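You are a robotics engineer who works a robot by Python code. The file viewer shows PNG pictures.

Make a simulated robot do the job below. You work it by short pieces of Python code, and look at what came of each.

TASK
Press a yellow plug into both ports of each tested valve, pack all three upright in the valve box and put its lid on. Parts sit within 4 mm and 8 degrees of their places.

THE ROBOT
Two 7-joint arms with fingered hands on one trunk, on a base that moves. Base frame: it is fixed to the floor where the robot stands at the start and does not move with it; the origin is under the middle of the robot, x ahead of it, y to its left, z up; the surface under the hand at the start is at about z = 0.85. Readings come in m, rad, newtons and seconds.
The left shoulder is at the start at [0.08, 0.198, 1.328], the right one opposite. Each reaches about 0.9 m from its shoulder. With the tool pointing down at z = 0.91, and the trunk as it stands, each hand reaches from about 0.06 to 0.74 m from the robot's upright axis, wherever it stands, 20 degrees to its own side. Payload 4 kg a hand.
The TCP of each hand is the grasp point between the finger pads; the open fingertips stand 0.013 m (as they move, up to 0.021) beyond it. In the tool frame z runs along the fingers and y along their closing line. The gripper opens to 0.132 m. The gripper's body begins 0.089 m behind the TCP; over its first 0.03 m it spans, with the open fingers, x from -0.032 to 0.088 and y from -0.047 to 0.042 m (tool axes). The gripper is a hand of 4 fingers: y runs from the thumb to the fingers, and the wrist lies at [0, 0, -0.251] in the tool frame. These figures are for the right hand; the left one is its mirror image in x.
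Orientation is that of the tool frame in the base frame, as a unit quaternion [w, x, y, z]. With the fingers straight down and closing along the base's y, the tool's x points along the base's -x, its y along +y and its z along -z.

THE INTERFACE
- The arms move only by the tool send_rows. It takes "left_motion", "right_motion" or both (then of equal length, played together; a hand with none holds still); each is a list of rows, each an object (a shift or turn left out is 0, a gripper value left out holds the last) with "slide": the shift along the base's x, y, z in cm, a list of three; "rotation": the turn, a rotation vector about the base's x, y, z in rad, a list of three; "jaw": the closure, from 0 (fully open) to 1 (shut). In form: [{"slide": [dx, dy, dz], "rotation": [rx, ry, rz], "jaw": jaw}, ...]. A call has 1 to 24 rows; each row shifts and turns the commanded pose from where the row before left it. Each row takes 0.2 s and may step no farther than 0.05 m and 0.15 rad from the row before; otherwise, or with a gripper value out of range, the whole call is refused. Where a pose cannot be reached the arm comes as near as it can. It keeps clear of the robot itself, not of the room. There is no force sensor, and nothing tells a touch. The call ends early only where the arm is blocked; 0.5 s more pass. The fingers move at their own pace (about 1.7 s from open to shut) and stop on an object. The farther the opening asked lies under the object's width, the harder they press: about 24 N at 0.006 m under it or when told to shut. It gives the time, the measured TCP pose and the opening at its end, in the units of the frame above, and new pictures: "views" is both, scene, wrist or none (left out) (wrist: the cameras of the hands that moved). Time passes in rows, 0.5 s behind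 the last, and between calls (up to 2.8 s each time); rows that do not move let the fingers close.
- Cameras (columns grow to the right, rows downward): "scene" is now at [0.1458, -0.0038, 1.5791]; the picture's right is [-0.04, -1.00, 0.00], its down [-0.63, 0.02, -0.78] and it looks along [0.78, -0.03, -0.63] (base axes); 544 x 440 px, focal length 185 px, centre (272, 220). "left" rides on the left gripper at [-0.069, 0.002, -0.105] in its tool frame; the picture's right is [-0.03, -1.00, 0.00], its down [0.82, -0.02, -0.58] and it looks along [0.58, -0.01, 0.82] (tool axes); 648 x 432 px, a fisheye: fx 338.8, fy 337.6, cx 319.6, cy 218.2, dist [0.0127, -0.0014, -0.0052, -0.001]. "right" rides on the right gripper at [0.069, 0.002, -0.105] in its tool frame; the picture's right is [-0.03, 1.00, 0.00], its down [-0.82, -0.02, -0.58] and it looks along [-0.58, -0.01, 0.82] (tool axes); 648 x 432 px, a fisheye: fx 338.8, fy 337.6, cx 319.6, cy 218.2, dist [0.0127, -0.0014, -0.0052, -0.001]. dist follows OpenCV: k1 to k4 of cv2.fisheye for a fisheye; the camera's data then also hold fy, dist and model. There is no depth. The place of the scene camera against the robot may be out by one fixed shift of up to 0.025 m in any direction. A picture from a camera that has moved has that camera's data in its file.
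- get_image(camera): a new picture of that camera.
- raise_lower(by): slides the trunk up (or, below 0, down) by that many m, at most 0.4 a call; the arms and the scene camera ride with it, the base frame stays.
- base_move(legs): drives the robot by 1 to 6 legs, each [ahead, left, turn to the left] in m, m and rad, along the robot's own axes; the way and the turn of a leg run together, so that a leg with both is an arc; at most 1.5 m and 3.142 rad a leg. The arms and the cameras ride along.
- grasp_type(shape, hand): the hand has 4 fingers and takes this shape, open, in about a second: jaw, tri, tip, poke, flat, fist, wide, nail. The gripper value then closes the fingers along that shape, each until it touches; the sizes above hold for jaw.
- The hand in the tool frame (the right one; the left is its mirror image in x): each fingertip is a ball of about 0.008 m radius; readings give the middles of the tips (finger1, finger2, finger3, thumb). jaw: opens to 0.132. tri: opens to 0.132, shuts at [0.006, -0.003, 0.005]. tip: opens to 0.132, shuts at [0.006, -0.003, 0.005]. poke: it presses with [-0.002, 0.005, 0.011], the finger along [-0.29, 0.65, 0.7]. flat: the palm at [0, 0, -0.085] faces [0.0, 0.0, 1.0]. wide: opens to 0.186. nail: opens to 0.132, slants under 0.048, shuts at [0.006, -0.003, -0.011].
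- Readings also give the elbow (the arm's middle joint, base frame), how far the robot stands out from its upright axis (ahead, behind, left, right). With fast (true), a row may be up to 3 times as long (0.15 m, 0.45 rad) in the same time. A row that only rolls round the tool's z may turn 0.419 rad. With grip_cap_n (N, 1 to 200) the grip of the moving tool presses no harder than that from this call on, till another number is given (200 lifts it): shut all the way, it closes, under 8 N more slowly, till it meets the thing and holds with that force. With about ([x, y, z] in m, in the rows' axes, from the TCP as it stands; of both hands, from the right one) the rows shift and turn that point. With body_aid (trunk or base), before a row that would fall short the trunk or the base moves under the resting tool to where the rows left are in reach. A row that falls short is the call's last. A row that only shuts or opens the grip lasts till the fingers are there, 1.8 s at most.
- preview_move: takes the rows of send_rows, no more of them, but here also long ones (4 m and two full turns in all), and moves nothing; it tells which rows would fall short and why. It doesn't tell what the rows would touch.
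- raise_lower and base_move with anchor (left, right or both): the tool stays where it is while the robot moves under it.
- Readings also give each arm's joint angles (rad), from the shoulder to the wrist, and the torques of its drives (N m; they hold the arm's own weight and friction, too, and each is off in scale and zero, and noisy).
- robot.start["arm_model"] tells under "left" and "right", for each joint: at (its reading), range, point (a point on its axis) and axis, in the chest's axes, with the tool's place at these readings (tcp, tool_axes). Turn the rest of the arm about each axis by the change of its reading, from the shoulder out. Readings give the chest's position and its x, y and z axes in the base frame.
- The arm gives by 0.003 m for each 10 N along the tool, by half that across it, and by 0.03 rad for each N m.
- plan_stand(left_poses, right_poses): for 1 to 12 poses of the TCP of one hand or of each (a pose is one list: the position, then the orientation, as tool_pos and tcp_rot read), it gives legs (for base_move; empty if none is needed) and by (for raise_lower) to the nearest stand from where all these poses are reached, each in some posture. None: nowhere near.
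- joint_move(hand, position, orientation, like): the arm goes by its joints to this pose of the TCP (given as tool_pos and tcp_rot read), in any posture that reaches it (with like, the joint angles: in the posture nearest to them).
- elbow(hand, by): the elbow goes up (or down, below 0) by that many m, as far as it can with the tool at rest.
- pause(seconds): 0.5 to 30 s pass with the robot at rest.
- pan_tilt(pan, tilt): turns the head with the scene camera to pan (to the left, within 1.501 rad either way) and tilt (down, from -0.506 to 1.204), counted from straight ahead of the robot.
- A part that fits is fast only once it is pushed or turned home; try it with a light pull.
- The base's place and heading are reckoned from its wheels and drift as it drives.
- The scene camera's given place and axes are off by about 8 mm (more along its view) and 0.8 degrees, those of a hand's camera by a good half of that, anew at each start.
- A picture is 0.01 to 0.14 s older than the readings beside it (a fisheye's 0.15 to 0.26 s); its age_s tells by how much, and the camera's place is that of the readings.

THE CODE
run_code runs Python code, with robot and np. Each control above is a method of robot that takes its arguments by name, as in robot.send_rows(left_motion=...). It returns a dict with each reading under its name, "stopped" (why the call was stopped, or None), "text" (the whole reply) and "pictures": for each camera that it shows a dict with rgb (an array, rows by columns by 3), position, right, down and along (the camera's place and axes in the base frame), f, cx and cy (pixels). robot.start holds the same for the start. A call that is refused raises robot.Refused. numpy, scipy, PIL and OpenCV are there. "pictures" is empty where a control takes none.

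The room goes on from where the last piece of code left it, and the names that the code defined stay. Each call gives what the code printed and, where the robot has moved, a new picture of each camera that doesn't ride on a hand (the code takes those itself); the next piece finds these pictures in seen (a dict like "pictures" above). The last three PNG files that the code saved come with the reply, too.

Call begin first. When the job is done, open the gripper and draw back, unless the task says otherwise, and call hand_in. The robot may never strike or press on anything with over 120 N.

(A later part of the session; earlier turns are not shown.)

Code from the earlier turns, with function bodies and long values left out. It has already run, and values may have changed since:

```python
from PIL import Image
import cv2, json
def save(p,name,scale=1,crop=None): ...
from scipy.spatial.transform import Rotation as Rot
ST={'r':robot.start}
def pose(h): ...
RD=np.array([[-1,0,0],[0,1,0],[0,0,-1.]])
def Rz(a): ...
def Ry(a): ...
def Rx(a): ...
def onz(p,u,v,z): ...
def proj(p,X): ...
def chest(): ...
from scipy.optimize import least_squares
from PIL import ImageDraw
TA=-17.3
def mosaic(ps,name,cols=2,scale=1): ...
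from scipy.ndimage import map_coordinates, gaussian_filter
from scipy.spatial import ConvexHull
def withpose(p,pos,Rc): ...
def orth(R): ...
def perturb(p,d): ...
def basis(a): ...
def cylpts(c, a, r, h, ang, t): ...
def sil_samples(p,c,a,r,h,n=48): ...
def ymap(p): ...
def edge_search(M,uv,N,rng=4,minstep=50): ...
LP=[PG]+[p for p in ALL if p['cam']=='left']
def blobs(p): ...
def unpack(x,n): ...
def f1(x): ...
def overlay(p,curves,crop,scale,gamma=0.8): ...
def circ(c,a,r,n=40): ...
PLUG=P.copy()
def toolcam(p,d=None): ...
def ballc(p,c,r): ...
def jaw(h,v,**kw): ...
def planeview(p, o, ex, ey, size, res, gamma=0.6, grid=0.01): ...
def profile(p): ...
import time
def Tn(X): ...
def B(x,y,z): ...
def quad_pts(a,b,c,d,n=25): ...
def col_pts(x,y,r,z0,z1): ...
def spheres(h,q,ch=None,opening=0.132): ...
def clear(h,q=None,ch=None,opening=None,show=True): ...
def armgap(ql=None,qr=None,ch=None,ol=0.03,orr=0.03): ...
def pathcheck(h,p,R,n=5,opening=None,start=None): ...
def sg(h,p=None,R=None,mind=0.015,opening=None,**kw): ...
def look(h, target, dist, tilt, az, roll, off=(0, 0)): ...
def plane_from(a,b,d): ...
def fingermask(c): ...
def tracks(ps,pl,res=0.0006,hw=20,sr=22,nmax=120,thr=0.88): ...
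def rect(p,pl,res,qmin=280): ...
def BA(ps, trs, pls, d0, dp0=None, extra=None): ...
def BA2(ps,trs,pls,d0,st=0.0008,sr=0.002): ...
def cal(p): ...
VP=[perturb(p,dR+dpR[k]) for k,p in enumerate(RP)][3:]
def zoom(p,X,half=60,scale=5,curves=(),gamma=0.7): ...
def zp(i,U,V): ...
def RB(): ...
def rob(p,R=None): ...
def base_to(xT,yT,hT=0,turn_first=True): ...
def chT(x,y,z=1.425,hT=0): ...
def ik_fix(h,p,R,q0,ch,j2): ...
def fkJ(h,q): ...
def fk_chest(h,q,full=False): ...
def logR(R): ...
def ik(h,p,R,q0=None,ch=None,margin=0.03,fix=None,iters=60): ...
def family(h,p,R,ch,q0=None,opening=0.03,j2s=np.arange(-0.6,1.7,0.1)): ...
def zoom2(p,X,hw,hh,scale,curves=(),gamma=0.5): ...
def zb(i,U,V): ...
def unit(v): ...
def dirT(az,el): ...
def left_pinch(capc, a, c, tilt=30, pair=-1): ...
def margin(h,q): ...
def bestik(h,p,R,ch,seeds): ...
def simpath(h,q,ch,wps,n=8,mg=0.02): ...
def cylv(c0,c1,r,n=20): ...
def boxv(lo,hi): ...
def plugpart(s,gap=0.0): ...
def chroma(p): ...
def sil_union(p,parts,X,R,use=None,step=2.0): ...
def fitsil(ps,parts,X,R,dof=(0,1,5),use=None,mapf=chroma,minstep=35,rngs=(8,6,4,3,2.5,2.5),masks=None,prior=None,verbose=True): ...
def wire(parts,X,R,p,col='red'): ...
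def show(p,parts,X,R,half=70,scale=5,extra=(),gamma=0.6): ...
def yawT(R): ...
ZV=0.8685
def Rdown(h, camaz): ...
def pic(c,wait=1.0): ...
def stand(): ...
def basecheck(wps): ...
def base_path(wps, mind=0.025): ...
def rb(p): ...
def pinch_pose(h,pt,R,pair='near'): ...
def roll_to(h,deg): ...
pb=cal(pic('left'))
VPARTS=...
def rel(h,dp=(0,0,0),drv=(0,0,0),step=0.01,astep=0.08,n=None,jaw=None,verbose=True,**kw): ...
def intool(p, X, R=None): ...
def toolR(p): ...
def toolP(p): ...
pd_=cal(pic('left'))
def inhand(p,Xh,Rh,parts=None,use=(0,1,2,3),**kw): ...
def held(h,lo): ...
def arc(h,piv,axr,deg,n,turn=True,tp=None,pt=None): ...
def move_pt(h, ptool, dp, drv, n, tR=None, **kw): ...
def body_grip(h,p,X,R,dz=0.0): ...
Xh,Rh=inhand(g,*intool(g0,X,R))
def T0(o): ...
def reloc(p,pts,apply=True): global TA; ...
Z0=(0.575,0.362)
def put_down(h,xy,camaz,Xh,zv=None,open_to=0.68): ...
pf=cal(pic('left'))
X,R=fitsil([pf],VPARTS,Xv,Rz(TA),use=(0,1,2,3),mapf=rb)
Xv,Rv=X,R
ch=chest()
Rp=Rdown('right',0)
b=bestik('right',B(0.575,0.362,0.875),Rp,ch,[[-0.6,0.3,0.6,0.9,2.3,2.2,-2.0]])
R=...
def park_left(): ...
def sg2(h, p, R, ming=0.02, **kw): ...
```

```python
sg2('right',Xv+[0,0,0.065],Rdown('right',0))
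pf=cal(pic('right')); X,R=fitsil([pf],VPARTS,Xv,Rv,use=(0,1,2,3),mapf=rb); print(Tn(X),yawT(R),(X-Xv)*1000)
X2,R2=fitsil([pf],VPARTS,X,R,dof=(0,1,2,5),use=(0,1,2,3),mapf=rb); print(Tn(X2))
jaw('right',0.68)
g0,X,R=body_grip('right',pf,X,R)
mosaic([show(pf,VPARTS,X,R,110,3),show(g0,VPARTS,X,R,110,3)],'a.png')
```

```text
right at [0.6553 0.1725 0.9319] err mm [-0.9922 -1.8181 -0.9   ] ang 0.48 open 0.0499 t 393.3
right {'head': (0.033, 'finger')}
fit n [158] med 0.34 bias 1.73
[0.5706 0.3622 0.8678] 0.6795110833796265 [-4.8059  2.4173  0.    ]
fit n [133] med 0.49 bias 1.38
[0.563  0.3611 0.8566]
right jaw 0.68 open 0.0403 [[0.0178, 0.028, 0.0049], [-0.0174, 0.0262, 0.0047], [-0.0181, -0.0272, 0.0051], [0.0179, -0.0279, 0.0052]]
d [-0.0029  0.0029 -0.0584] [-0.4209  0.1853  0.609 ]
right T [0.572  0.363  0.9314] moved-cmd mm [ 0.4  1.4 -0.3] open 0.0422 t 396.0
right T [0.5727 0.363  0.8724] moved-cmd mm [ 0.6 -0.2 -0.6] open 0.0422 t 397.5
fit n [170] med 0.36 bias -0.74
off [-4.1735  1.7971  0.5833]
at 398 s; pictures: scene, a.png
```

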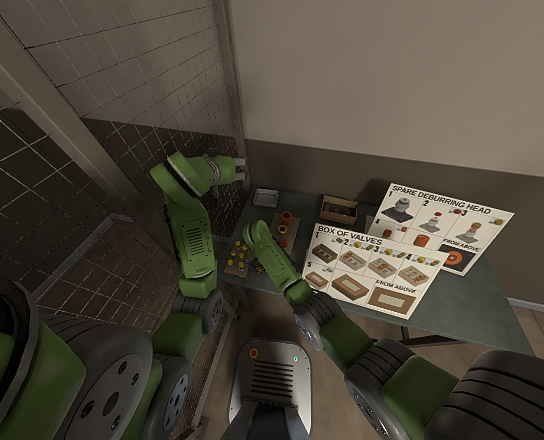

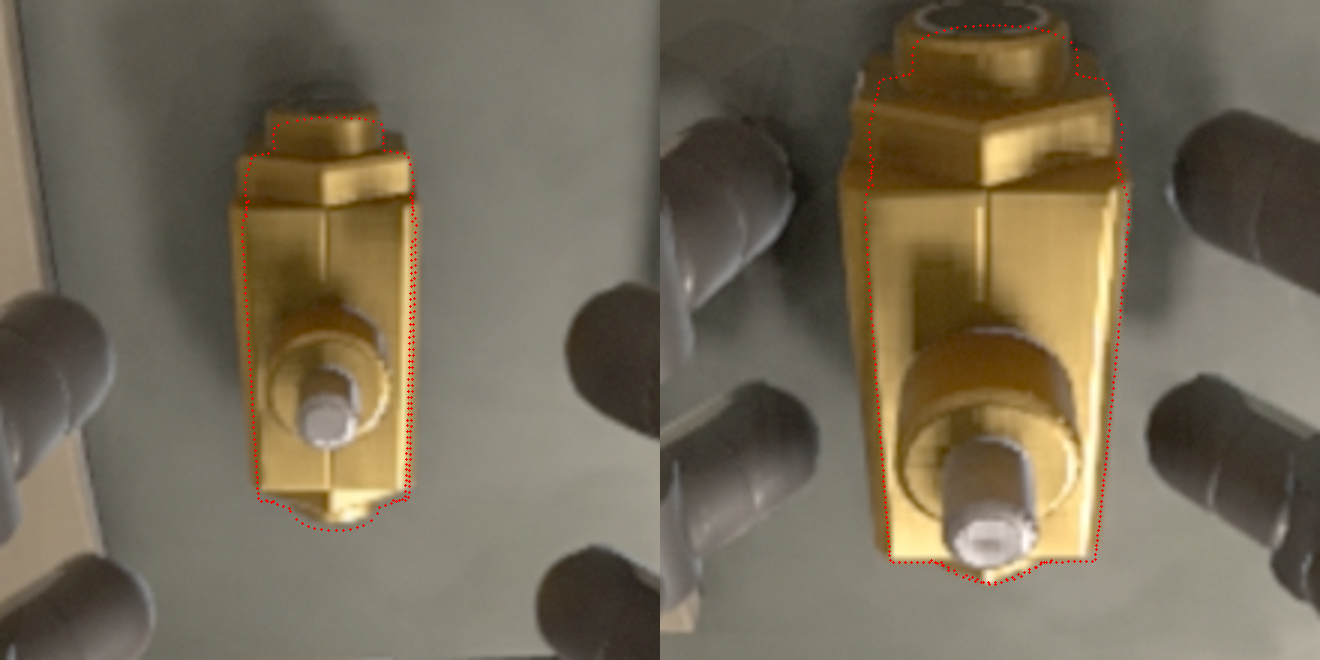

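```python
def mkparts(v):
    W,H,L,ch,AF,hl,nr,nl,br,bt=v
    sec=[(sy*(W-a),sz*(H-b)) for sy in (-1,1) for sz in (-1,1) for a,b in ((0,ch),(ch,0))]
    body=np.array([[x,y,z] for x in (-L,L) for y,z in sec]); Rh_=AF/np.cos(np.pi/6)
    hx=np.array([[0,Rh_*np.sin(a),Rh_*np.cos(a)] for a in np.arange(6)*np.pi/3])
    noz=np.vstack([cylv((-nl+.001,0,0),(nl-.001,0,0),nr),cylv((-nl,0,0),(nl,0,0),nr-.001)])
    return [body,np.vstack([hx+[hl,0,0],hx-[hl,0,0]]),noz,cylv((0,0,0),(0,0,bt),br),cylv((0,0,0),(0,0,.0362),.0042)]
v0=np.array([.014,.016,.025,.0015,.0135,.030,.0088,.0362,.009,.027])
def wire2(v,X,R):
    W,H,L,ch,AF,hl,nr,nl,br,bt=v; C=[]
    C.append(np.array([[L,W-ch,H],[L,-W+ch,H],[-L,-W+ch,H],[-L,W-ch,H],[L,W-ch,H]]))
    for s in (-1,1):
        C.append(np.array([[L,s*W,H-ch],[-L,s*W,H-ch],[-L,s*W,-H+ch],[L,s*W,-H+ch],[L,s*W,H-ch]]))
        Rh_=AF/np.cos(np.pi/6); C.append(np.array([[s*hl,Rh_*np.sin(a),Rh_*np.cos(a)] for a in np.arange(7)*np.pi/3]))
        C.append(circ([s*nl,0,0],[1,0,0],0.0065)); C.append(circ([s*nl,0,0],[1,0,0],0.005))
    C.append(circ([0,0,bt],[0,0,1],br)); C.append(circ([0,0,.0362],[0,0,1],.004))
    out=[]
    for c in C:
        c=np.vstack([np.linspace(a,b,5) for a,b in zip(c[:-1],c[1:])]); out.append((c@R.T+X,(255,0,0)))
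    return out
Xr,Rr_=fitsil(VP[:6],mkparts(v0),[0.5627,-0.5019,0.869],Rz(-148.3),dof=(0,1,2,5),use=(0,1,2,3),mapf=rb); print(Xr)
mosaic([show(p,None,Xr,Rr_,60,4.4,extra=wire2(v0,Xr,Rr_)) for p in VP[:6]],'a.png',cols=3)
Xs,Rs=fitsil([pd_],mkparts(v0),onz(pd_,320,90,0.866),Rz(101.16-17.3)@Rx(90),dof=(0,1,2,5),use=(0,1,2,3),mapf=rb,rngs=(14,10,6,4,3,2.5)); print(Xs)
save(show(pd_,None,Xs,Rs,130,4,extra=wire2(v0,Xs,Rs)),'b.png')
X,R=fitsil([g0],mkparts(v0),Xv,Rv,dof=(0,1,5),use=(0,1,2,3),mapf=rb); print(Tn(X))
save(show(g0,None,X,R,130,4,extra=wire2(v0,X,R)),'c.png')
```

```text
fit n [91, 89, 172, 86, 62, 127] med 0.57 bias -0.27
[ 0.5629 -0.5018  0.8697]
fit n [98] med 0.4 bias -1.48
[ 0.9421 -0.0335  0.8669]
fit n [135] med 0.35 bias -0.4
[0.5734 0.363  0.8678]
at 398 s; pictures: a.png, b.png, c.png
```

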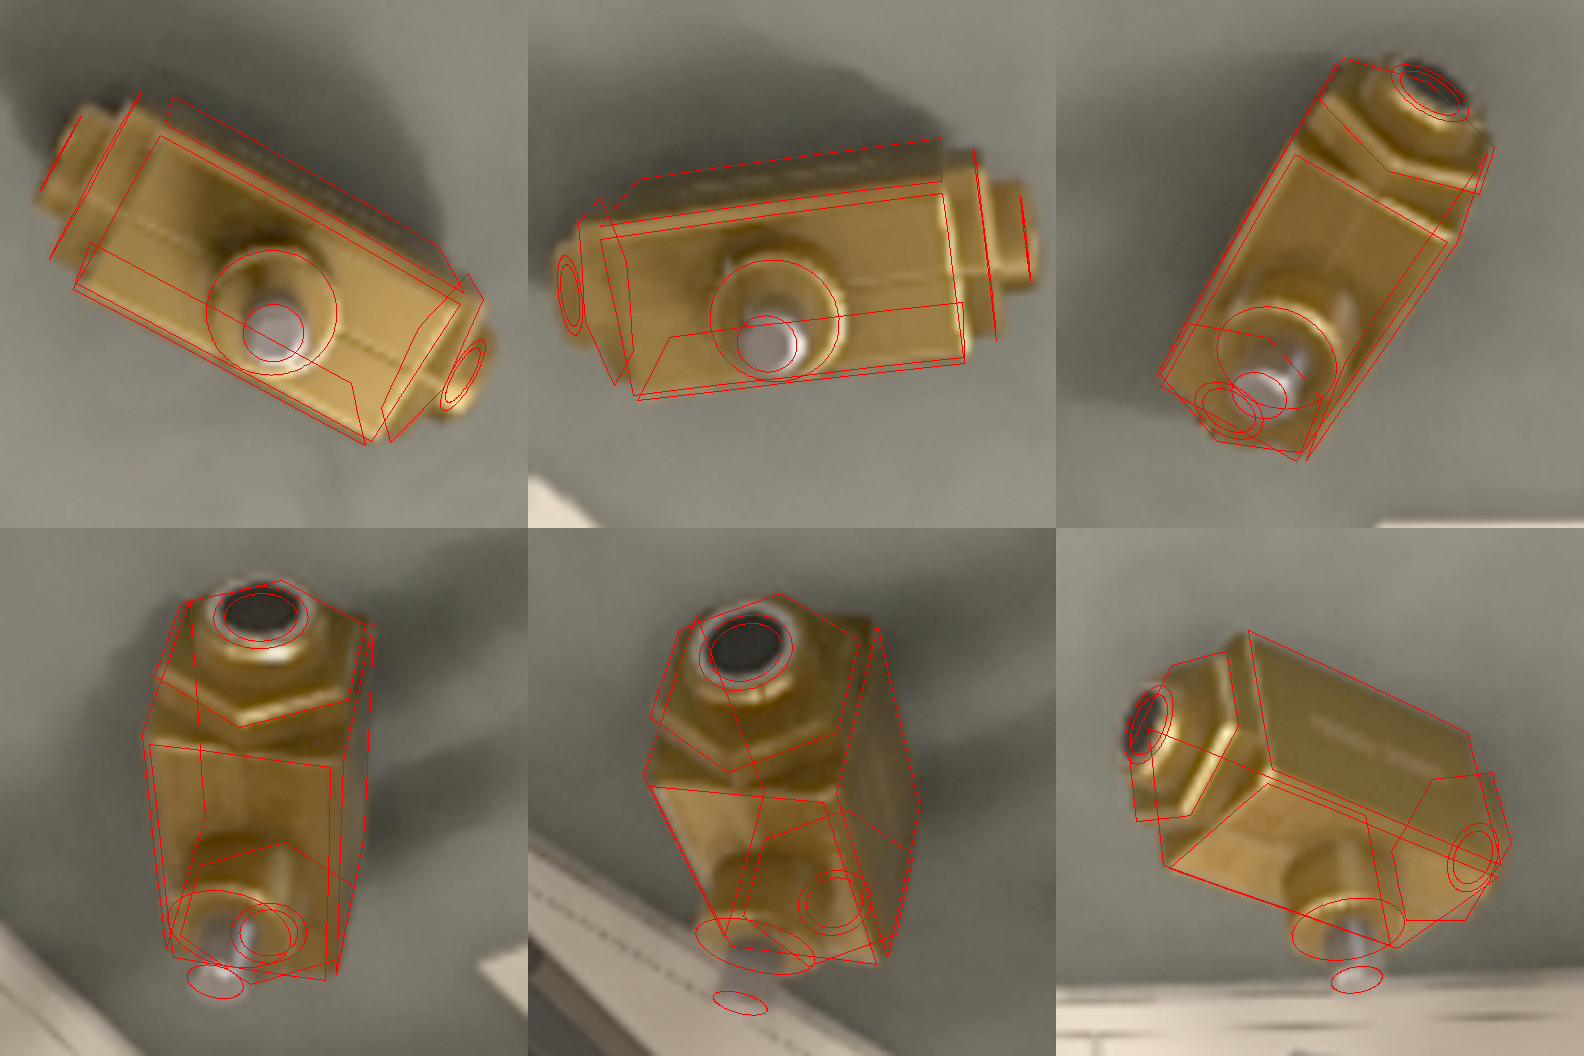

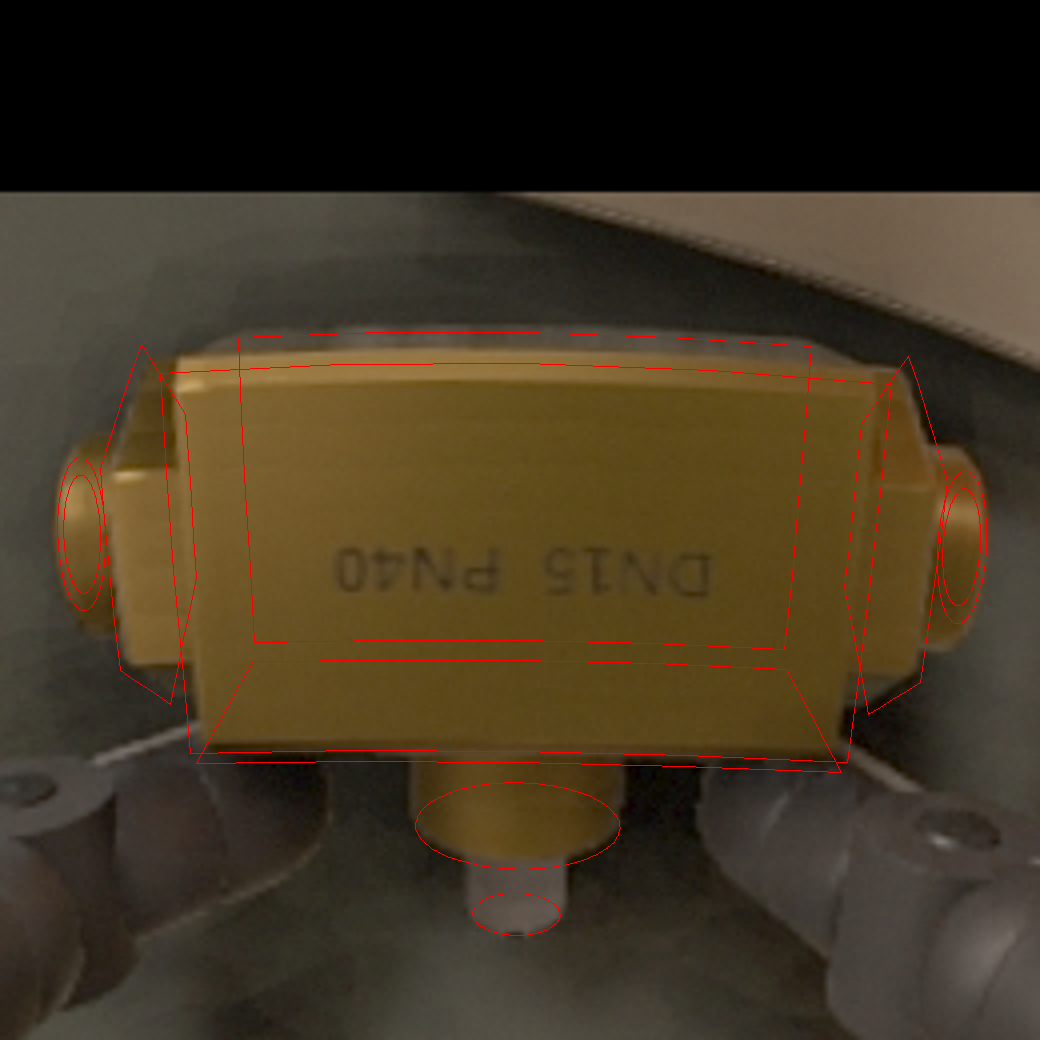

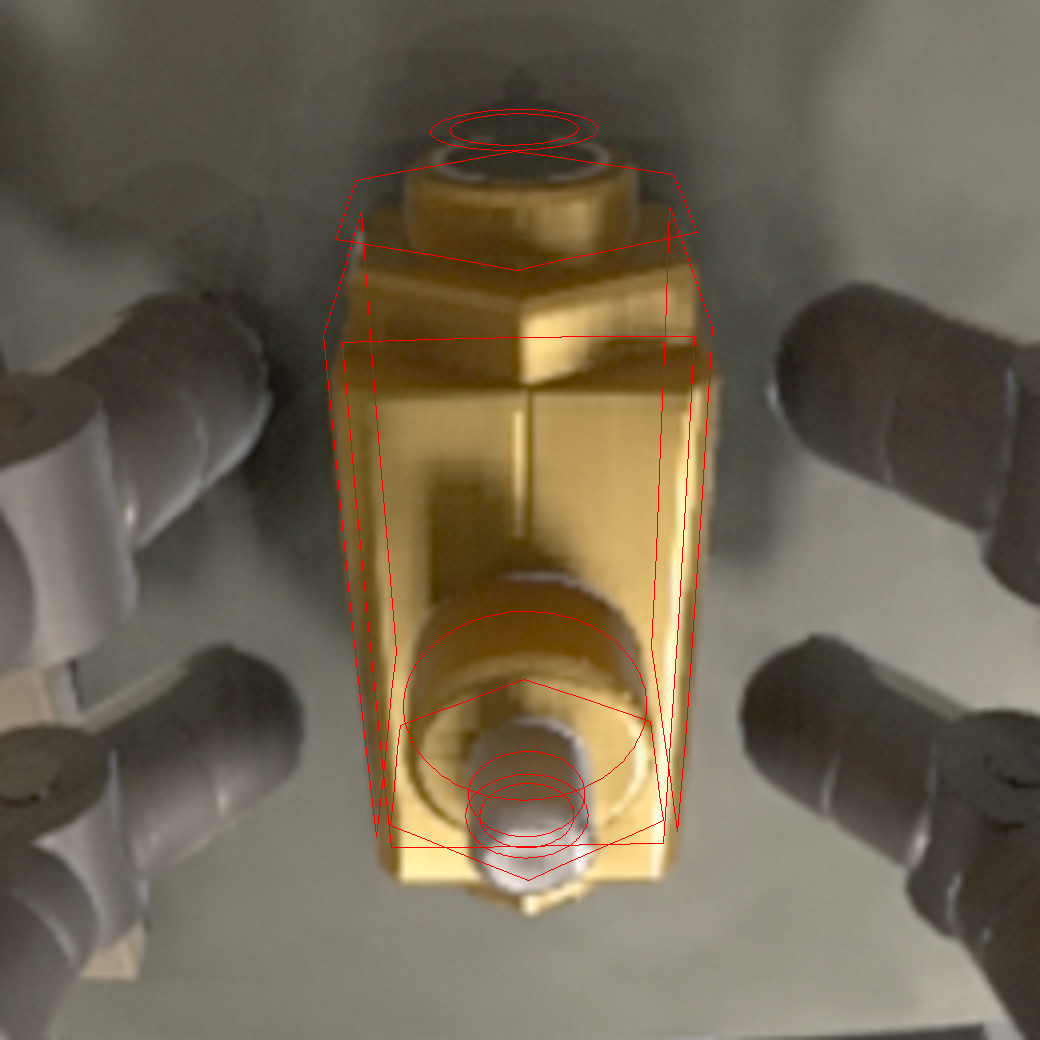

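```python
from scipy.optimize import minimize
def grads(p,sig):
    k='G%.1f'%sig
    if k not in p:
        a=np.sqrt(p['rgb'].astype(np.float32)+4)*12; a=cv2.GaussianBlur(a,(0,0),0.7)
        gx=cv2.Sobel(a,cv2.CV_32F,1,0)/8;gy=cv2.Sobel(a,cv2.CV_32F,0,1)/8
        T=np.stack([(gx*gx).sum(2),(gx*gy).sum(2),(gy*gy).sum(2)]); m=np.sqrt(T[0]+T[2]+1e-6); T=T/(m*(m+14))   # saturating
        p[k]=np.stack([cv2.GaussianBlur(t,(0,0),sig) for t in T]) if sig>0 else T
    return p[k]
def seg_s(a,b,ds=0.001):
    a=np.array(a,float);b=np.array(b,float);n=max(2,int(np.linalg.norm(b-a)/ds));t=(np.arange(n)+.5)/n
    return a+t[:,None]*(b-a),np.tile(unit(b-a),(n,1))
def circ_s(c,a,r,ds=0.001):
    e1,e2,a=basis(np.array(a,float));n=max(12,int(2*np.pi*r/ds));t=np.arange(n)*2*np.pi/n
    return np.array(c)+r*(np.cos(t)[:,None]*e1+np.sin(t)[:,None]*e2),-np.sin(t)[:,None]*e1+np.cos(t)[:,None]*e2
def cyl_sides(c0,c1,r,cam):
    c0=np.array(c0,float);c1=np.array(c1,float);a=unit(c1-c0);v=cam-c0;v=v-a*(v@a);D=np.linalg.norm(v)
    if D<=r*1.05: return []
    v/=D;w=np.cross(a,v);c=r/D;s=np.sqrt(1-c*c)
    return [seg_s(c0+r*(c*v+sg_*s*w),c1+r*(c*v+sg_*s*w)) for sg_ in (-1,1)]
VD=dict(W=.0137,H=.0157,L=.0246,ch=.0015,AF=.0133,hl=.0298,nr=.0088,nl=.0365,br=.009,bt=.0268,st=.0362,sr=.004,p1=.005,p2=.0065)
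PD_=dict(r=.0105,h=.0088,sr=.004,sl=.010)
def valve_model(cam,d=None,plugs=(None,None)):
    d=d or VD; W,H,L,ch=d['W'],d['H'],d['L'],d['ch']; E=[]
    sec=[(W,H-ch),(W-ch,H),(-W+ch,H),(-W,H-ch),(-W,-H+ch),(-W+ch,-H),(W-ch,-H),(W,-H+ch)]
    for i,(y,z) in enumerate(sec):
        E.append(seg_s((-L,y,z),(L,y,z)))
        for s in (-1,1): E.append(seg_s((s*L,y,z),(s*L,*sec[(i+1)%8])))
    Rh_=d['AF']/np.cos(np.pi/6); hx=[(Rh_*np.sin(a),Rh_*np.cos(a)) for a in np.arange(6)*np.pi/3]
    parts=mkparts([d[k] for k in ('W','H','L','ch','AF','hl','nr','nl','br','bt')])
    for s,gap in zip((-1,1),plugs):
        for i in range(6): E.append(seg_s((s*d['hl'],*hx[i]),(s*d['hl'],*hx[(i+1)%6])));E.append(seg_s((s*L,*hx[i]),(s*d['hl'],*hx[i])))
        E+=cyl_sides((s*d['hl'],0,0),(s*(d['nl']-.001),0,0),d['nr'],cam)
        if gap is None:
            for r in (d['p1'],d['p2']): E+=[circ_s((s*d['nl'],0,0),(1,0,0),r,0.0005)]
        else:
            a,b=(s*(d['nl']+gap),0,0),(s*(d['nl']+gap+PD_['h']),0,0)
            E+=[circ_s(a,(1,0,0),PD_['r'],0.0006),circ_s(b,(1,0,0),PD_['r'],0.0006)]+cyl_sides(a,b,PD_['r'],cam); parts.append(cylv(a,b,PD_['r'],28))
    E+=[circ_s((0,0,d['bt']),(0,0,1),d['br']),circ_s((0,0,H),(0,0,1),d['br']),circ_s((0,0,d['st']),(0,0,1),d['sr'],0.0005)]+cyl_sides((0,0,H),(0,0,d['bt']),d['br'],cam)+cyl_sides((0,0,d['bt']),(0,0,d['st']),d['sr'],cam)
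    return np.vstack([e[0] for e in E]),np.vstack([e[1] for e in E]),parts
def visible(P,cam,parts,eps=0.0004):
    ok=np.ones(len(P),bool); D=P-cam
    for v in parts:
        eq=np.unique(ConvexHull(v).equations.round(6),axis=0); n=eq[:,:3];o=eq[:,3]+eps
        a=n@cam+o; b=D@n.T
        with np.errstate(divide='ignore',invalid='ignore'): t=-a/b
        t0=np.where(b<0,t,-np.inf).max(1);t1=np.where(b>0,t,np.inf).min(1)
        ok&=~((t0<t1)&(t0<1)&(t1>0))
    return ok
def model_pts(p,model,X,R):
    cam=R.T@(p['position']-X); P,T,parts=model(cam); ok=visible(P,cam,parts); return P[ok],T[ok]
def escore(p,P,T,X,R,sig):
    Pw=P@R.T+X; u=proj(p,Pw); t=proj(p,Pw+1e-4*(T@R.T))-u; L=np.linalg.norm(t,axis=1)+1e-9; nx,ny=t[:,1]/L,-t[:,0]/L
    G=grads(p,sig); g=[map_coordinates(G[k],[u[:,1],u[:,0]],order=1,mode='constant') for k in range(3)]
    w=L/L.max(); return (w*(nx*nx*g[0]+2*nx*ny*g[1]+ny*ny*g[2]-0.5*(ny*ny*g[0]-2*nx*ny*g[1]+nx*nx*g[2]))).sum()/w.sum()
def fitw(ps,X,R,dof=(0,1,5),model=valve_model,grid=0.006,sigs=(2.0,1.0,0.0),prior=None,verbose=True):
    X=np.array(X,float);R=np.array(R);dof=list(dof);sc=np.array([.001]*3+[.02]*3)[dof]
    M=[model_pts(p,model,X,R) for p in ps]
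    if grid:
        tr=[i for i in dof if i<3][:2]; best=(-1,None)
        for a in np.arange(-grid,grid+1e-6,0.001):
            for b in np.arange(-grid,grid+1e-6,0.001):
                d=np.zeros(3);d[tr]=a,b; s=sum(escore(p,*m,X+d,R,1.5) for p,m in zip(ps,M))
                if s>best[0]: best=(s,d)
        X=X+best[1]
    for sig in sigs:
        M=[model_pts(p,model,X,R) for p in ps]
        def ap(x):
            d=np.zeros(6);d[dof]=x*sc; return X+d[:3],Rot.from_rotvec(d[3:]).as_matrix()@R
        f=lambda x:-sum(escore(p,*m,*ap(x),sig) for p,m in zip(ps,M))/len(ps)+(0 if prior is None else prior(*ap(x)))
        s=minimize(f,np.zeros(len(dof)),method='Nelder-Mead',options=dict(initial_simplex=np.vstack([np.zeros(len(dof)),0.4*np.eye(len(dof))]),xatol=0.02,fatol=1e-5,maxfev=500)); X,R=ap(s.x)
    if verbose: print('score',round(-s.fun,3))
    return X,R
def showw(p,X,R,model=valve_model,half=100,scale=4,gamma=0.6,extra=(),center=None):
    u,v=proj(p,X if center is None else center)[0].round().astype(int); crop=(int(u-half),int(v-half),int(u+half),int(v+half))
    im=Image.fromarray(overlay(p,list(extra),crop,scale,gamma)); dr=ImageDraw.Draw(im)
    if model is not None:
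        P,T=model_pts(p,model,X,R)
        for q in (proj(p,P@R.T+X)+0.5-crop[:2])*scale: dr.rectangle([q[0]-.5,q[1]-.5,q[0]+.5,q[1]+.5],fill='red')
    return np.array(im)
t0=time.time()
sets=[[VP[:6],Xr,Rr_],[[pb,pd_],Xs,Rs],[[pf,g0],X,R]]
for st_ in sets: st_[1],st_[2]=fitw(st_[0],st_[1],st_[2],dof=(0,1,2,5)); print(st_[1])
for rep in range(2):
    for k in VD:
        def f(v):
            d=dict(VD);d[k]=v; m=lambda cam:valve_model(cam,d)
            return sum(escore(p,*model_pts(p,m,X_,R_),X_,R_,0.0) for ps,X_,R_ in sets for p in ps[:4])
        c=VD[k]+np.array([-6,-3,0,3,6])*1e-4; y=[f(v) for v in c]; VD[k]=float(c[int(np.argmax(y))])
    for st_ in sets: st_[1],st_[2]=fitw(st_[0],st_[1],st_[2],dof=(0,1,2,5),grid=0,sigs=(0.0,)); print(st_[1])
    print({k:round(v*1000,1) for k,v in VD.items()},time.time()-t0)
mosaic([showw(g0,*sets[2][1:],half=120,scale=2.7),showw(pd_,*sets[1][1:],half=120,scale=2.7),showw(VP[3],*sets[0][1:],half=60,scale=5.4),showw(VP[1],*sets[0][1:],half=60,scale=5.4)],'a.png')
print(intool(g0,sets[2][1])*1000)
```

```text
score 0.331
[ 0.5618 -0.5022  0.8699]
score 0.336
[ 0.9426 -0.0336  0.8653]
score 0.364
[0.6522 0.177  0.8709]
score 0.342
[ 0.5621 -0.5021  0.8698]
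score 0.353
[ 0.9424 -0.0335  0.8657]
score 0.38
[0.6518 0.1769 0.8706]
{'W': 13.7, 'H': 15.4, 'L': 24.6, 'ch': 1.8, 'AF': 13.3, 'hl': 30.1, 'nr': 8.8, 'nl': 36.8, 'br': 9.3, 'bt': 26.2, 'st': 36.2, 'sr': 4.3, 'p1': 5.6, 'p2': 5.9} 15.631436347961426
score 0.347
[ 0.5622 -0.502   0.8699]
score 0.36
[ 0.9424 -0.0335  0.8657]
score 0.377
[0.6516 0.1769 0.8704]
{'W': 14.0, 'H': 15.4, 'L': 24.6, 'ch': 1.8, 'AF': 13.0, 'hl': 30.1, 'nr': 8.8, 'nl': 37.1, 'br': 9.3, 'bt': 26.2, 'st': 36.2, 'sr': 4.3, 'p1': 5.6, 'p2': 5.6} 26.75673198699951
[-0.9604  1.0444  2.9841]
at 398 s; pictures: a.png
```

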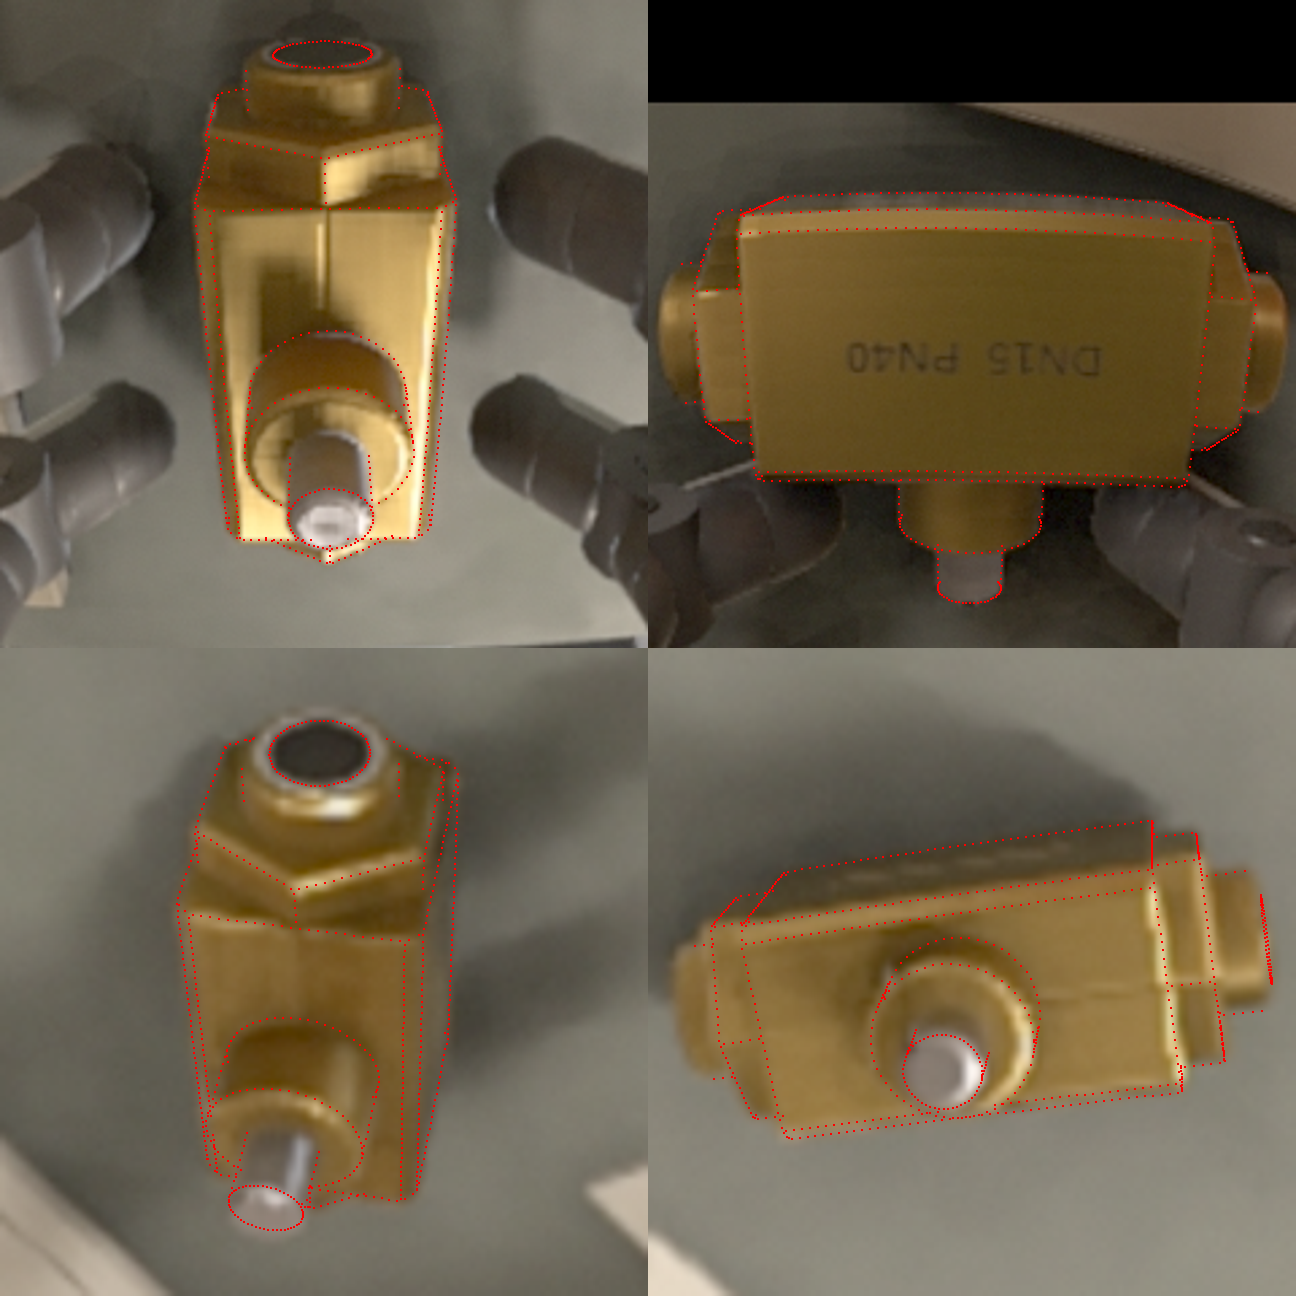

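```python
VD.update(p1=.0055,p2=.0068,nl=.037,W=.0139)
ZVH={'left':0.8678,'right':0.870}
Xh,Rh=intool(g0,*sets[2][1:])
rel('right',toolR(g0)@[Xh[0],Xh[1],0])
jaw('right',1.0)
rel('right',[0,0,0.02],step=0.008)
def inhandw(p,Xh,Rh,model=valve_model,grid=0.002,st=0.004,sr=0.1,verbose=False):
    tc=toolcam(p); X0,R0=np.array(Xh),np.array(Rh)
    return fitw([tc],X0,R0,dof=range(6),model=model,grid=grid,sigs=(1.0,0.0,0.0),prior=lambda X,R:0.01*(np.sum((logR(R@R0.T)/sr)**2)+np.sum(((X-X0)/st)**2)),verbose=verbose)
g=cal(pic('right',0.5)); Xh,Rh=inhandw(g,[0,0,Xh[2]],Rh,verbose=True); print(Xh*1000,Rh,g['r']['right_fingertips'])
HV=[Xh,Rh]
save(showw(toolcam(g),Xh,Rh,half=130,scale=3),'a.png')
def right_hold(V,az,el,flip=False):
    zr=dirT(az,el); a=dirT(az,el+90); x=-a if flip else a; R=np.stack([x,np.cross(zr,x),zr],1); return np.array(V)-R@HV[0],R
for az,el in [(25,-12),(35,-12),(25,0)]:
    tp,Rt=right_hold(B(0.575,0.37,0.96),az,el)
    o=simpath('right',np.array(ST['r']['right_joint angles']),chest(),[(B(0.575,0.37,0.97),Rdown('right',0)),(tp,Rt)]); print(o[-1]); clear('right',o[-1][0],opening=0.03)
```

```text
right T [0.5708 0.3608 0.8737] moved-cmd mm [-1.1 -0.7  1.3] open 0.0422 t 398.3
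right jaw 1.0 open 0.0249 [[0.0181, 0.0187, 0.0042], [-0.0184, 0.0197, 0.0037], [-0.0183, -0.0174, 0.004], [0.0177, -0.0179, 0.0042]]
right T [0.5712 0.3599 0.8937] moved-cmd mm [-1.3  0.6  0.9] open 0.0249 t 401.7
score 0.412
[-0.14    1.0639  2.5813] [[ 0.9999  0.0056  0.0093]
 [ 0.0056 -1.      0.0045]
 [ 0.0093 -0.0044 -0.9999]] [[0.0181, 0.0195, 0.0058], [-0.0184, 0.0197, 0.0037], [-0.0183, -0.0174, 0.004], [0.0177, -0.0179, 0.0042]]
(array([-1.04, -0.29,  0.21,  1.5 ,  1.49,  0.86, -0.23]), np.float64(0.0))
right {'head': (0.035, 'finger')}
(array([-0.9 , -0.32,  0.12,  1.62,  1.61,  0.5 , -0.22]), np.float64(0.0))
right {'head': (0.026, 'finger')}
(array([-1.05, -0.18,  0.08,  1.36,  1.  ,  0.95,  0.19]), np.float64(0.0))
right {'head': (0.033, 'finger'), 'table': (0.065, 'palm')}
at 402 s; pictures: scene, a.png
```

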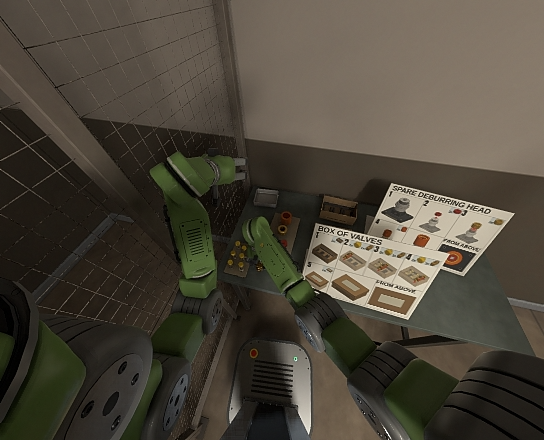

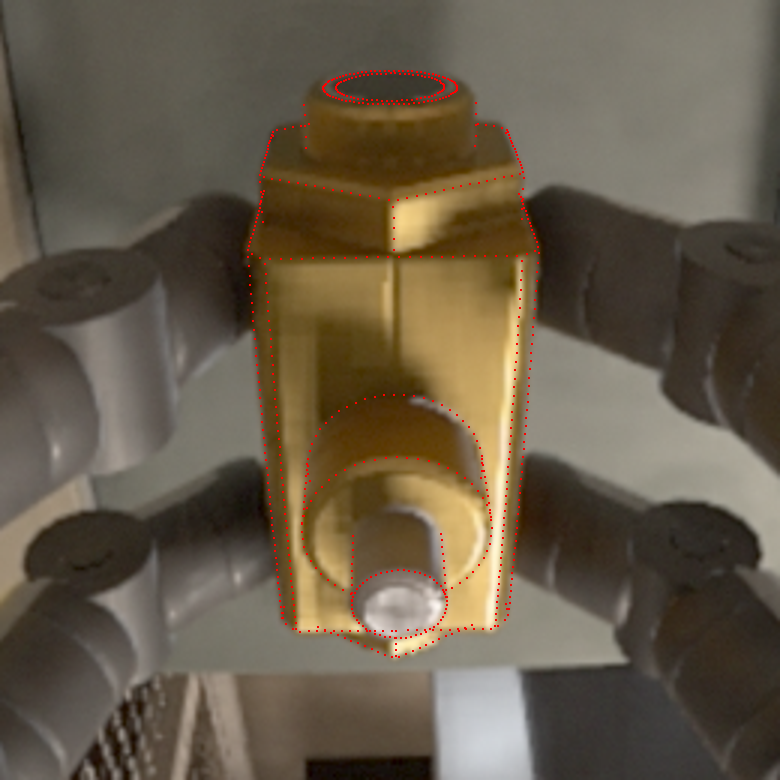

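```python
sg2('right',B(0.58,0.365,0.96),Rdown('right',10),step=0.02)
tp,Rt=right_hold(B(0.60,0.36,0.99),25,-12)
if held('right',0.02): sg2('right',tp,Rt,step=0.02,astep=0.08)
print(ST['r']['right_joint angles'])
tp,Rt=right_hold(B(0.61,0.29,1.03),25,-12)
if held('right',0.02): sg2('right',tp,Rt,step=0.02,astep=0.08)
g=cal(pic('right',0.5)); HV=list(inhandw(g,*HV,verbose=True)); print(HV[0]*1000,HV[1]); save(g,'a.png',1.5); print(ST['r']['right_joint angles'],ST['r']['chest position'])
```

```text
right at [0.6591 0.1777 0.9576] err mm [-2.1947  1.1558 -2.4   ] ang 0.1 open 0.0249 t 403.4
right {'head': (0.057, 'finger')}
right at [0.6783 0.1664 0.9896] err mm [ 2.0374 -0.1059 -1.0736] ang 0.11 open 0.0249 t 407.5
right {'head': (0.039, 'finger')}
[-0.937, -0.323, 0.255, 1.581, 1.635, 0.768, -0.377]
right at [0.666  0.0976 1.0301] err mm [ 1.1776  0.8731 -0.5736] ang 0.18 open 0.0249 t 409.7
right {'sheet1': (0.047, 'finger'), 'head': (0.064, 'finger')}
score 0.346
[-0.0701  1.0476  2.3342] [[ 0.9999  0.0108  0.0032]
 [ 0.0108 -0.9999  0.0001]
 [ 0.0032 -0.0001 -1.    ]]
[-0.757, -0.56, 0.368, 1.787, 1.89, 0.606, -0.588] [0.1921, 0.1489, 1.4263]
at 410 s; pictures: scene, a.png
```

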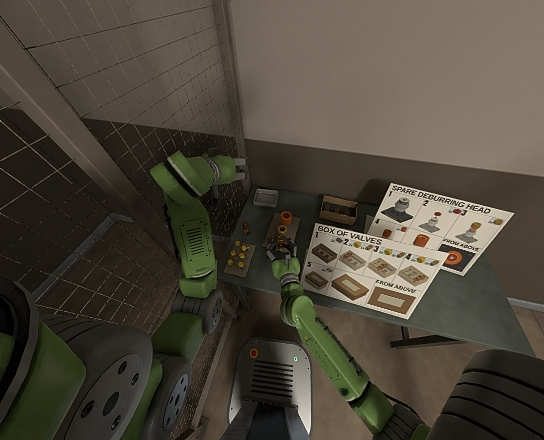

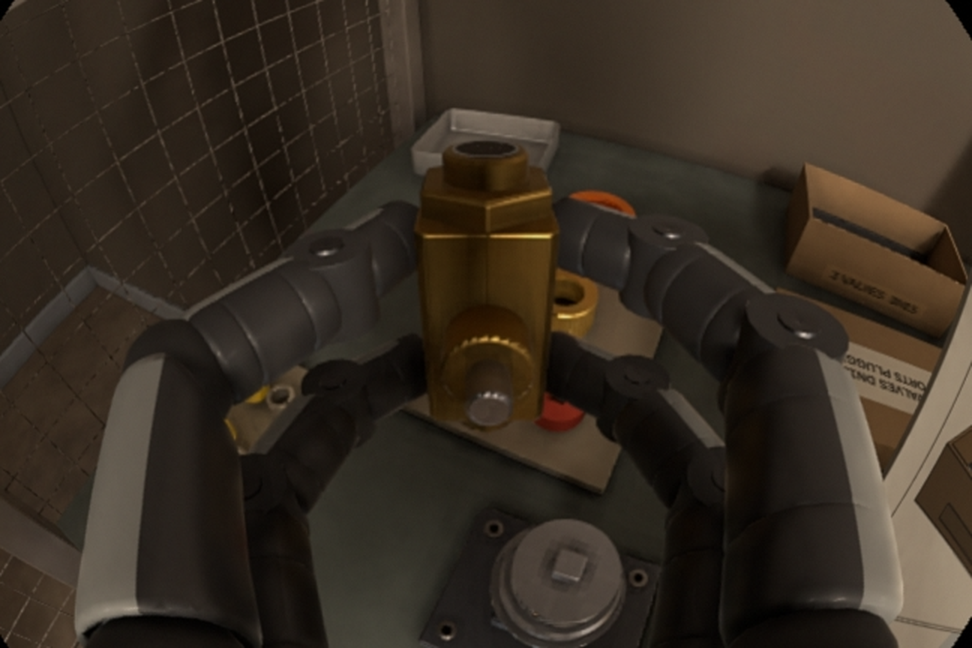

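```python
PLUGT=PLUG@Rz(-17.3); print(PLUGT)
UP=np.array([0,0,1.])
def plug_parts(r=.0104,h=.008,sr=.004,sl=.010): return [cylv((0,0,h/2),(0,0,-h/2),r,36),cylv((0,0,0),(0,0,-h/2-sl),sr,16)]
PP=plug_parts()
def plug_pose(i,c,dz,tilt=33):
    return left_pinch(B(*PLUGT[i])+[0,0,-0.004+dz],UP,dirT(c,0),tilt)
jaw('left',0.765)
sg2('left',B(0.60,0.46,1.12),Rz(TA+10)@Ry(-35)@RD@Rz(-180))
tp,Rt=plug_pose(5,200,0.07); sg2('left',tp,Rt)
p1=cal(pic('left'))
tp,Rt=plug_pose(5,200,0.028); sg2('left',tp,Rt,step=0.02)
p2=cal(pic('left')); print(ST['r']['left_joint angles'],armgap())
mosaic([p1,p2],'a.png')
Xp,_=fitsil([p1,p2],PP,B(*PLUGT[5])+[0,0,-0.004],np.eye(3),dof=(0,1,2),use=(0,),mapf=ymap,minstep=50,rngs=(12,8,5,3,2.5)); print(Tn(Xp))
mosaic([show(q,PP,Xp,np.eye(3),45,7) for q in (p1,p2)],'b.png')
```

```text
[[0.6489 0.4967 0.8742]
 [0.6327 0.4601 0.8739]
 [0.5959 0.4998 0.8748]
 [0.593  0.457  0.8745]
 [0.5501 0.4957 0.8749]
 [0.5516 0.4458 0.8749]]
left jaw 0.765 open 0.0311 [[-0.0178, 0.0233, 0.0049], [0.0183, 0.0231, 0.005], [0.0177, -0.0223, 0.0054], [-0.0177, -0.0229, 0.0049]]
left at [0.7089 0.2606 1.1185] err mm [ 0.0512 -0.5823 -1.5   ] ang 0.34 open 0.0311 t 413.7
left {'fence': (0.078, 'finger')}
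left at [0.6694 0.2633 0.9546] err mm [-1.389   0.5798 -0.2507] ang 0.28 open 0.0311 t 415.3
left {}
left at [0.67   0.2634 0.9117] err mm [-0.789   0.6798 -1.1507] ang 0.41 open 0.0311 t 417.3
left {}
[-0.15, -0.443, 0.276, 1.92, 2.536, 1.428, 1.531] (0.068, 'palm', 'finger')
fit n [23, 46] med 0.44 bias 1.26
[0.5566 0.449  0.8664]
at 418 s; pictures: scene, a.png, b.png
```

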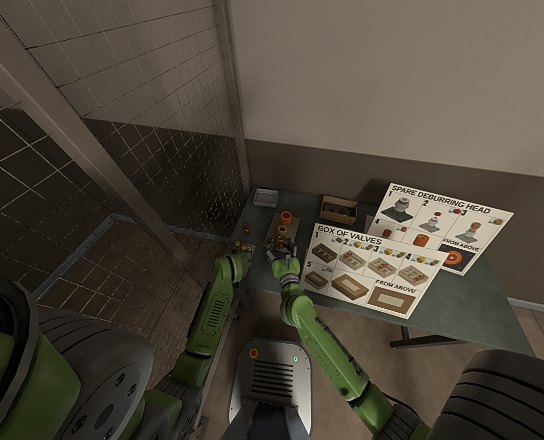

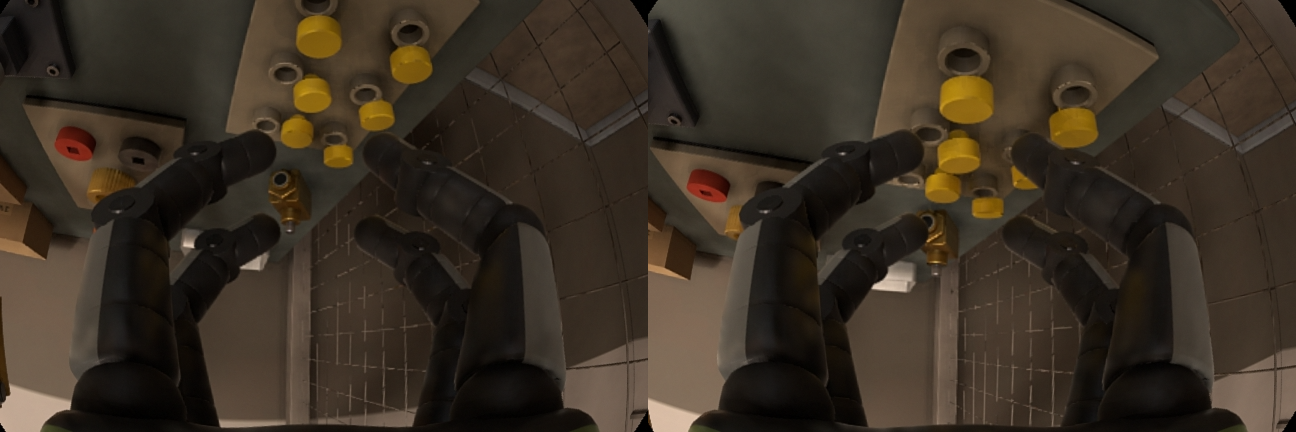

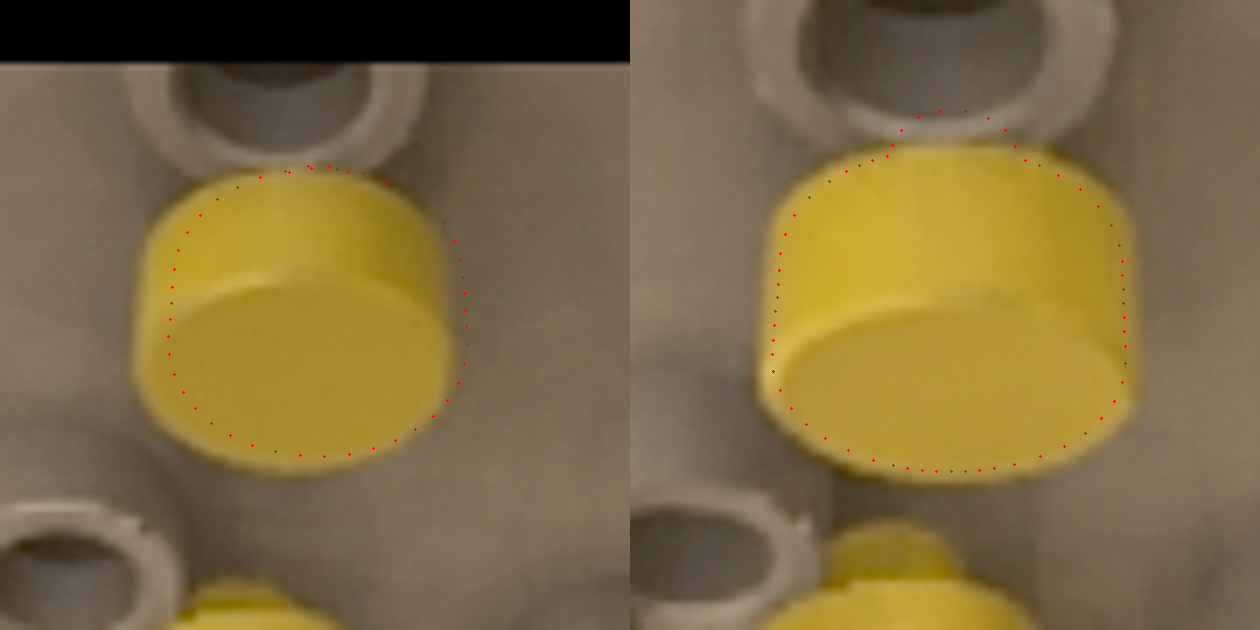

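```python
def capv(r,h,c=0.0007,n=36): return np.vstack([cylv((0,0,h/2),(0,0,-h/2),r-c,n),cylv((0,0,h/2-c),(0,0,-h/2+c),r,n)])
views=[cal(q) for q in LP]+[p1,p2]; nv=len(views)
r_,h_=0.0106,0.009; Pw=PLUG-[0,0,0.0045]; dps=np.zeros((nv,6)); bias=0
G=np.zeros(3)  # rigid shift for the new group
newg=[k>=nv-2 for k in range(nv)]
Mnew=lambda P:np.array([B(*x) for x in P@Rz(-17.3)])
for it in range(4):
    obs=[]
    for j,p in enumerate(views):
        pp=perturb(p,dps[j]); W=(Mnew(Pw)+G) if newg[j] else Pw
        for i in range(6):
            P,N,U=sil_union(pp,[capv(r_,h_),cylv((0,0,0),(0,0,-h_/2-.01),.0048,12)],W[i],np.eye(3),use=(0,)); e=edge_search(ymap(p),U,N,rng=[6,4,2.5,2.5][it]); ok=~np.isnan(e)
            if ok.sum()>15: obs.append((j,i,P[ok]/[r_,r_,h_],N[ok],U[ok]+N[ok]*e[ok,None]))
    def f(x):
        r,h,b=x[:3];G=x[3:6];P0=x[6:24].reshape(6,3);dp=x[24:].reshape(nv,6); ps=[perturb(p,dp[j]) for j,p in enumerate(views)]; Wn=Mnew(P0)+G
        res=np.concatenate([((proj(ps[j],(Wn if newg[j] else P0)[i]+P*[r,r,h])-U)*N).sum(1)+b*1000 for j,i,P,N,U in obs]); res=np.sign(res)*np.sqrt(0.25*np.log1p(res**2/0.25))
        return np.r_[res/0.6,(dp[:,:3]/0.0008).ravel(),(dp[:,3:]/0.003).ravel(),G/[.005,.005,.001],(P0[:,2]-P0[:,2].mean())/0.00005]
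    s=least_squares(f,np.r_[r_,h_,bias,G,Pw.ravel(),dps.ravel()],x_scale=0.001,max_nfev=8); x=s.x; r_,h_,bias=x[:3];G=x[3:6];Pw=x[6:24].reshape(6,3);dps=x[24:].reshape(nv,6)
    print(r_,h_,bias*1000,G,Pw[0,2],np.median(np.abs(s.fun))*.6)
print(Pw@Rz(-17.3),dps[-2:]*1000)
PLUGC=Pw@Rz(-17.3)
pp=perturb(p2,dps[-1]); W=Mnew(Pw)+G
mosaic([show(pp,[capv(r_,h_),cylv((0,0,0),(0,0,-h_/2-.009),.0048,16)],W[i],np.eye(3),45,7) for i in (5,3)],'b.png')
```

```text
0.010266792249891576 0.009245901699103536 -0.011502524407473997 [0.0009 0.0007 0.0009] 0.8715540123107728 0.2955094288998322
0.010516374402735588 0.00949661899017817 -0.2861577225425146 [0.0008 0.0008 0.001 ] 0.8711530739233225 0.26109082463460664
0.010507834612755382 0.009422483775385973 -0.27368538777133383 [0.0007 0.0008 0.001 ] 0.8711918694275232 0.2637638963118283
0.010514684589586053 0.009417661113835126 -0.27891660913792715 [0.0007 0.0008 0.001 ] 0.8711725928425157 0.26427395992756636
[[0.6478 0.4971 0.8712]
 [0.6321 0.4604 0.8712]
 [0.5951 0.4998 0.8712]
 [0.5926 0.4569 0.8712]
 [0.5493 0.4952 0.8712]
 [0.5514 0.4454 0.8712]] [[ 0.753  -1.2388 -0.3569 -0.1914 -1.1096  2.9867]
 [-0.7676  0.624   0.5831 -0.317  -1.6373  0.6695]]
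at 418 s; pictures: b.png
```

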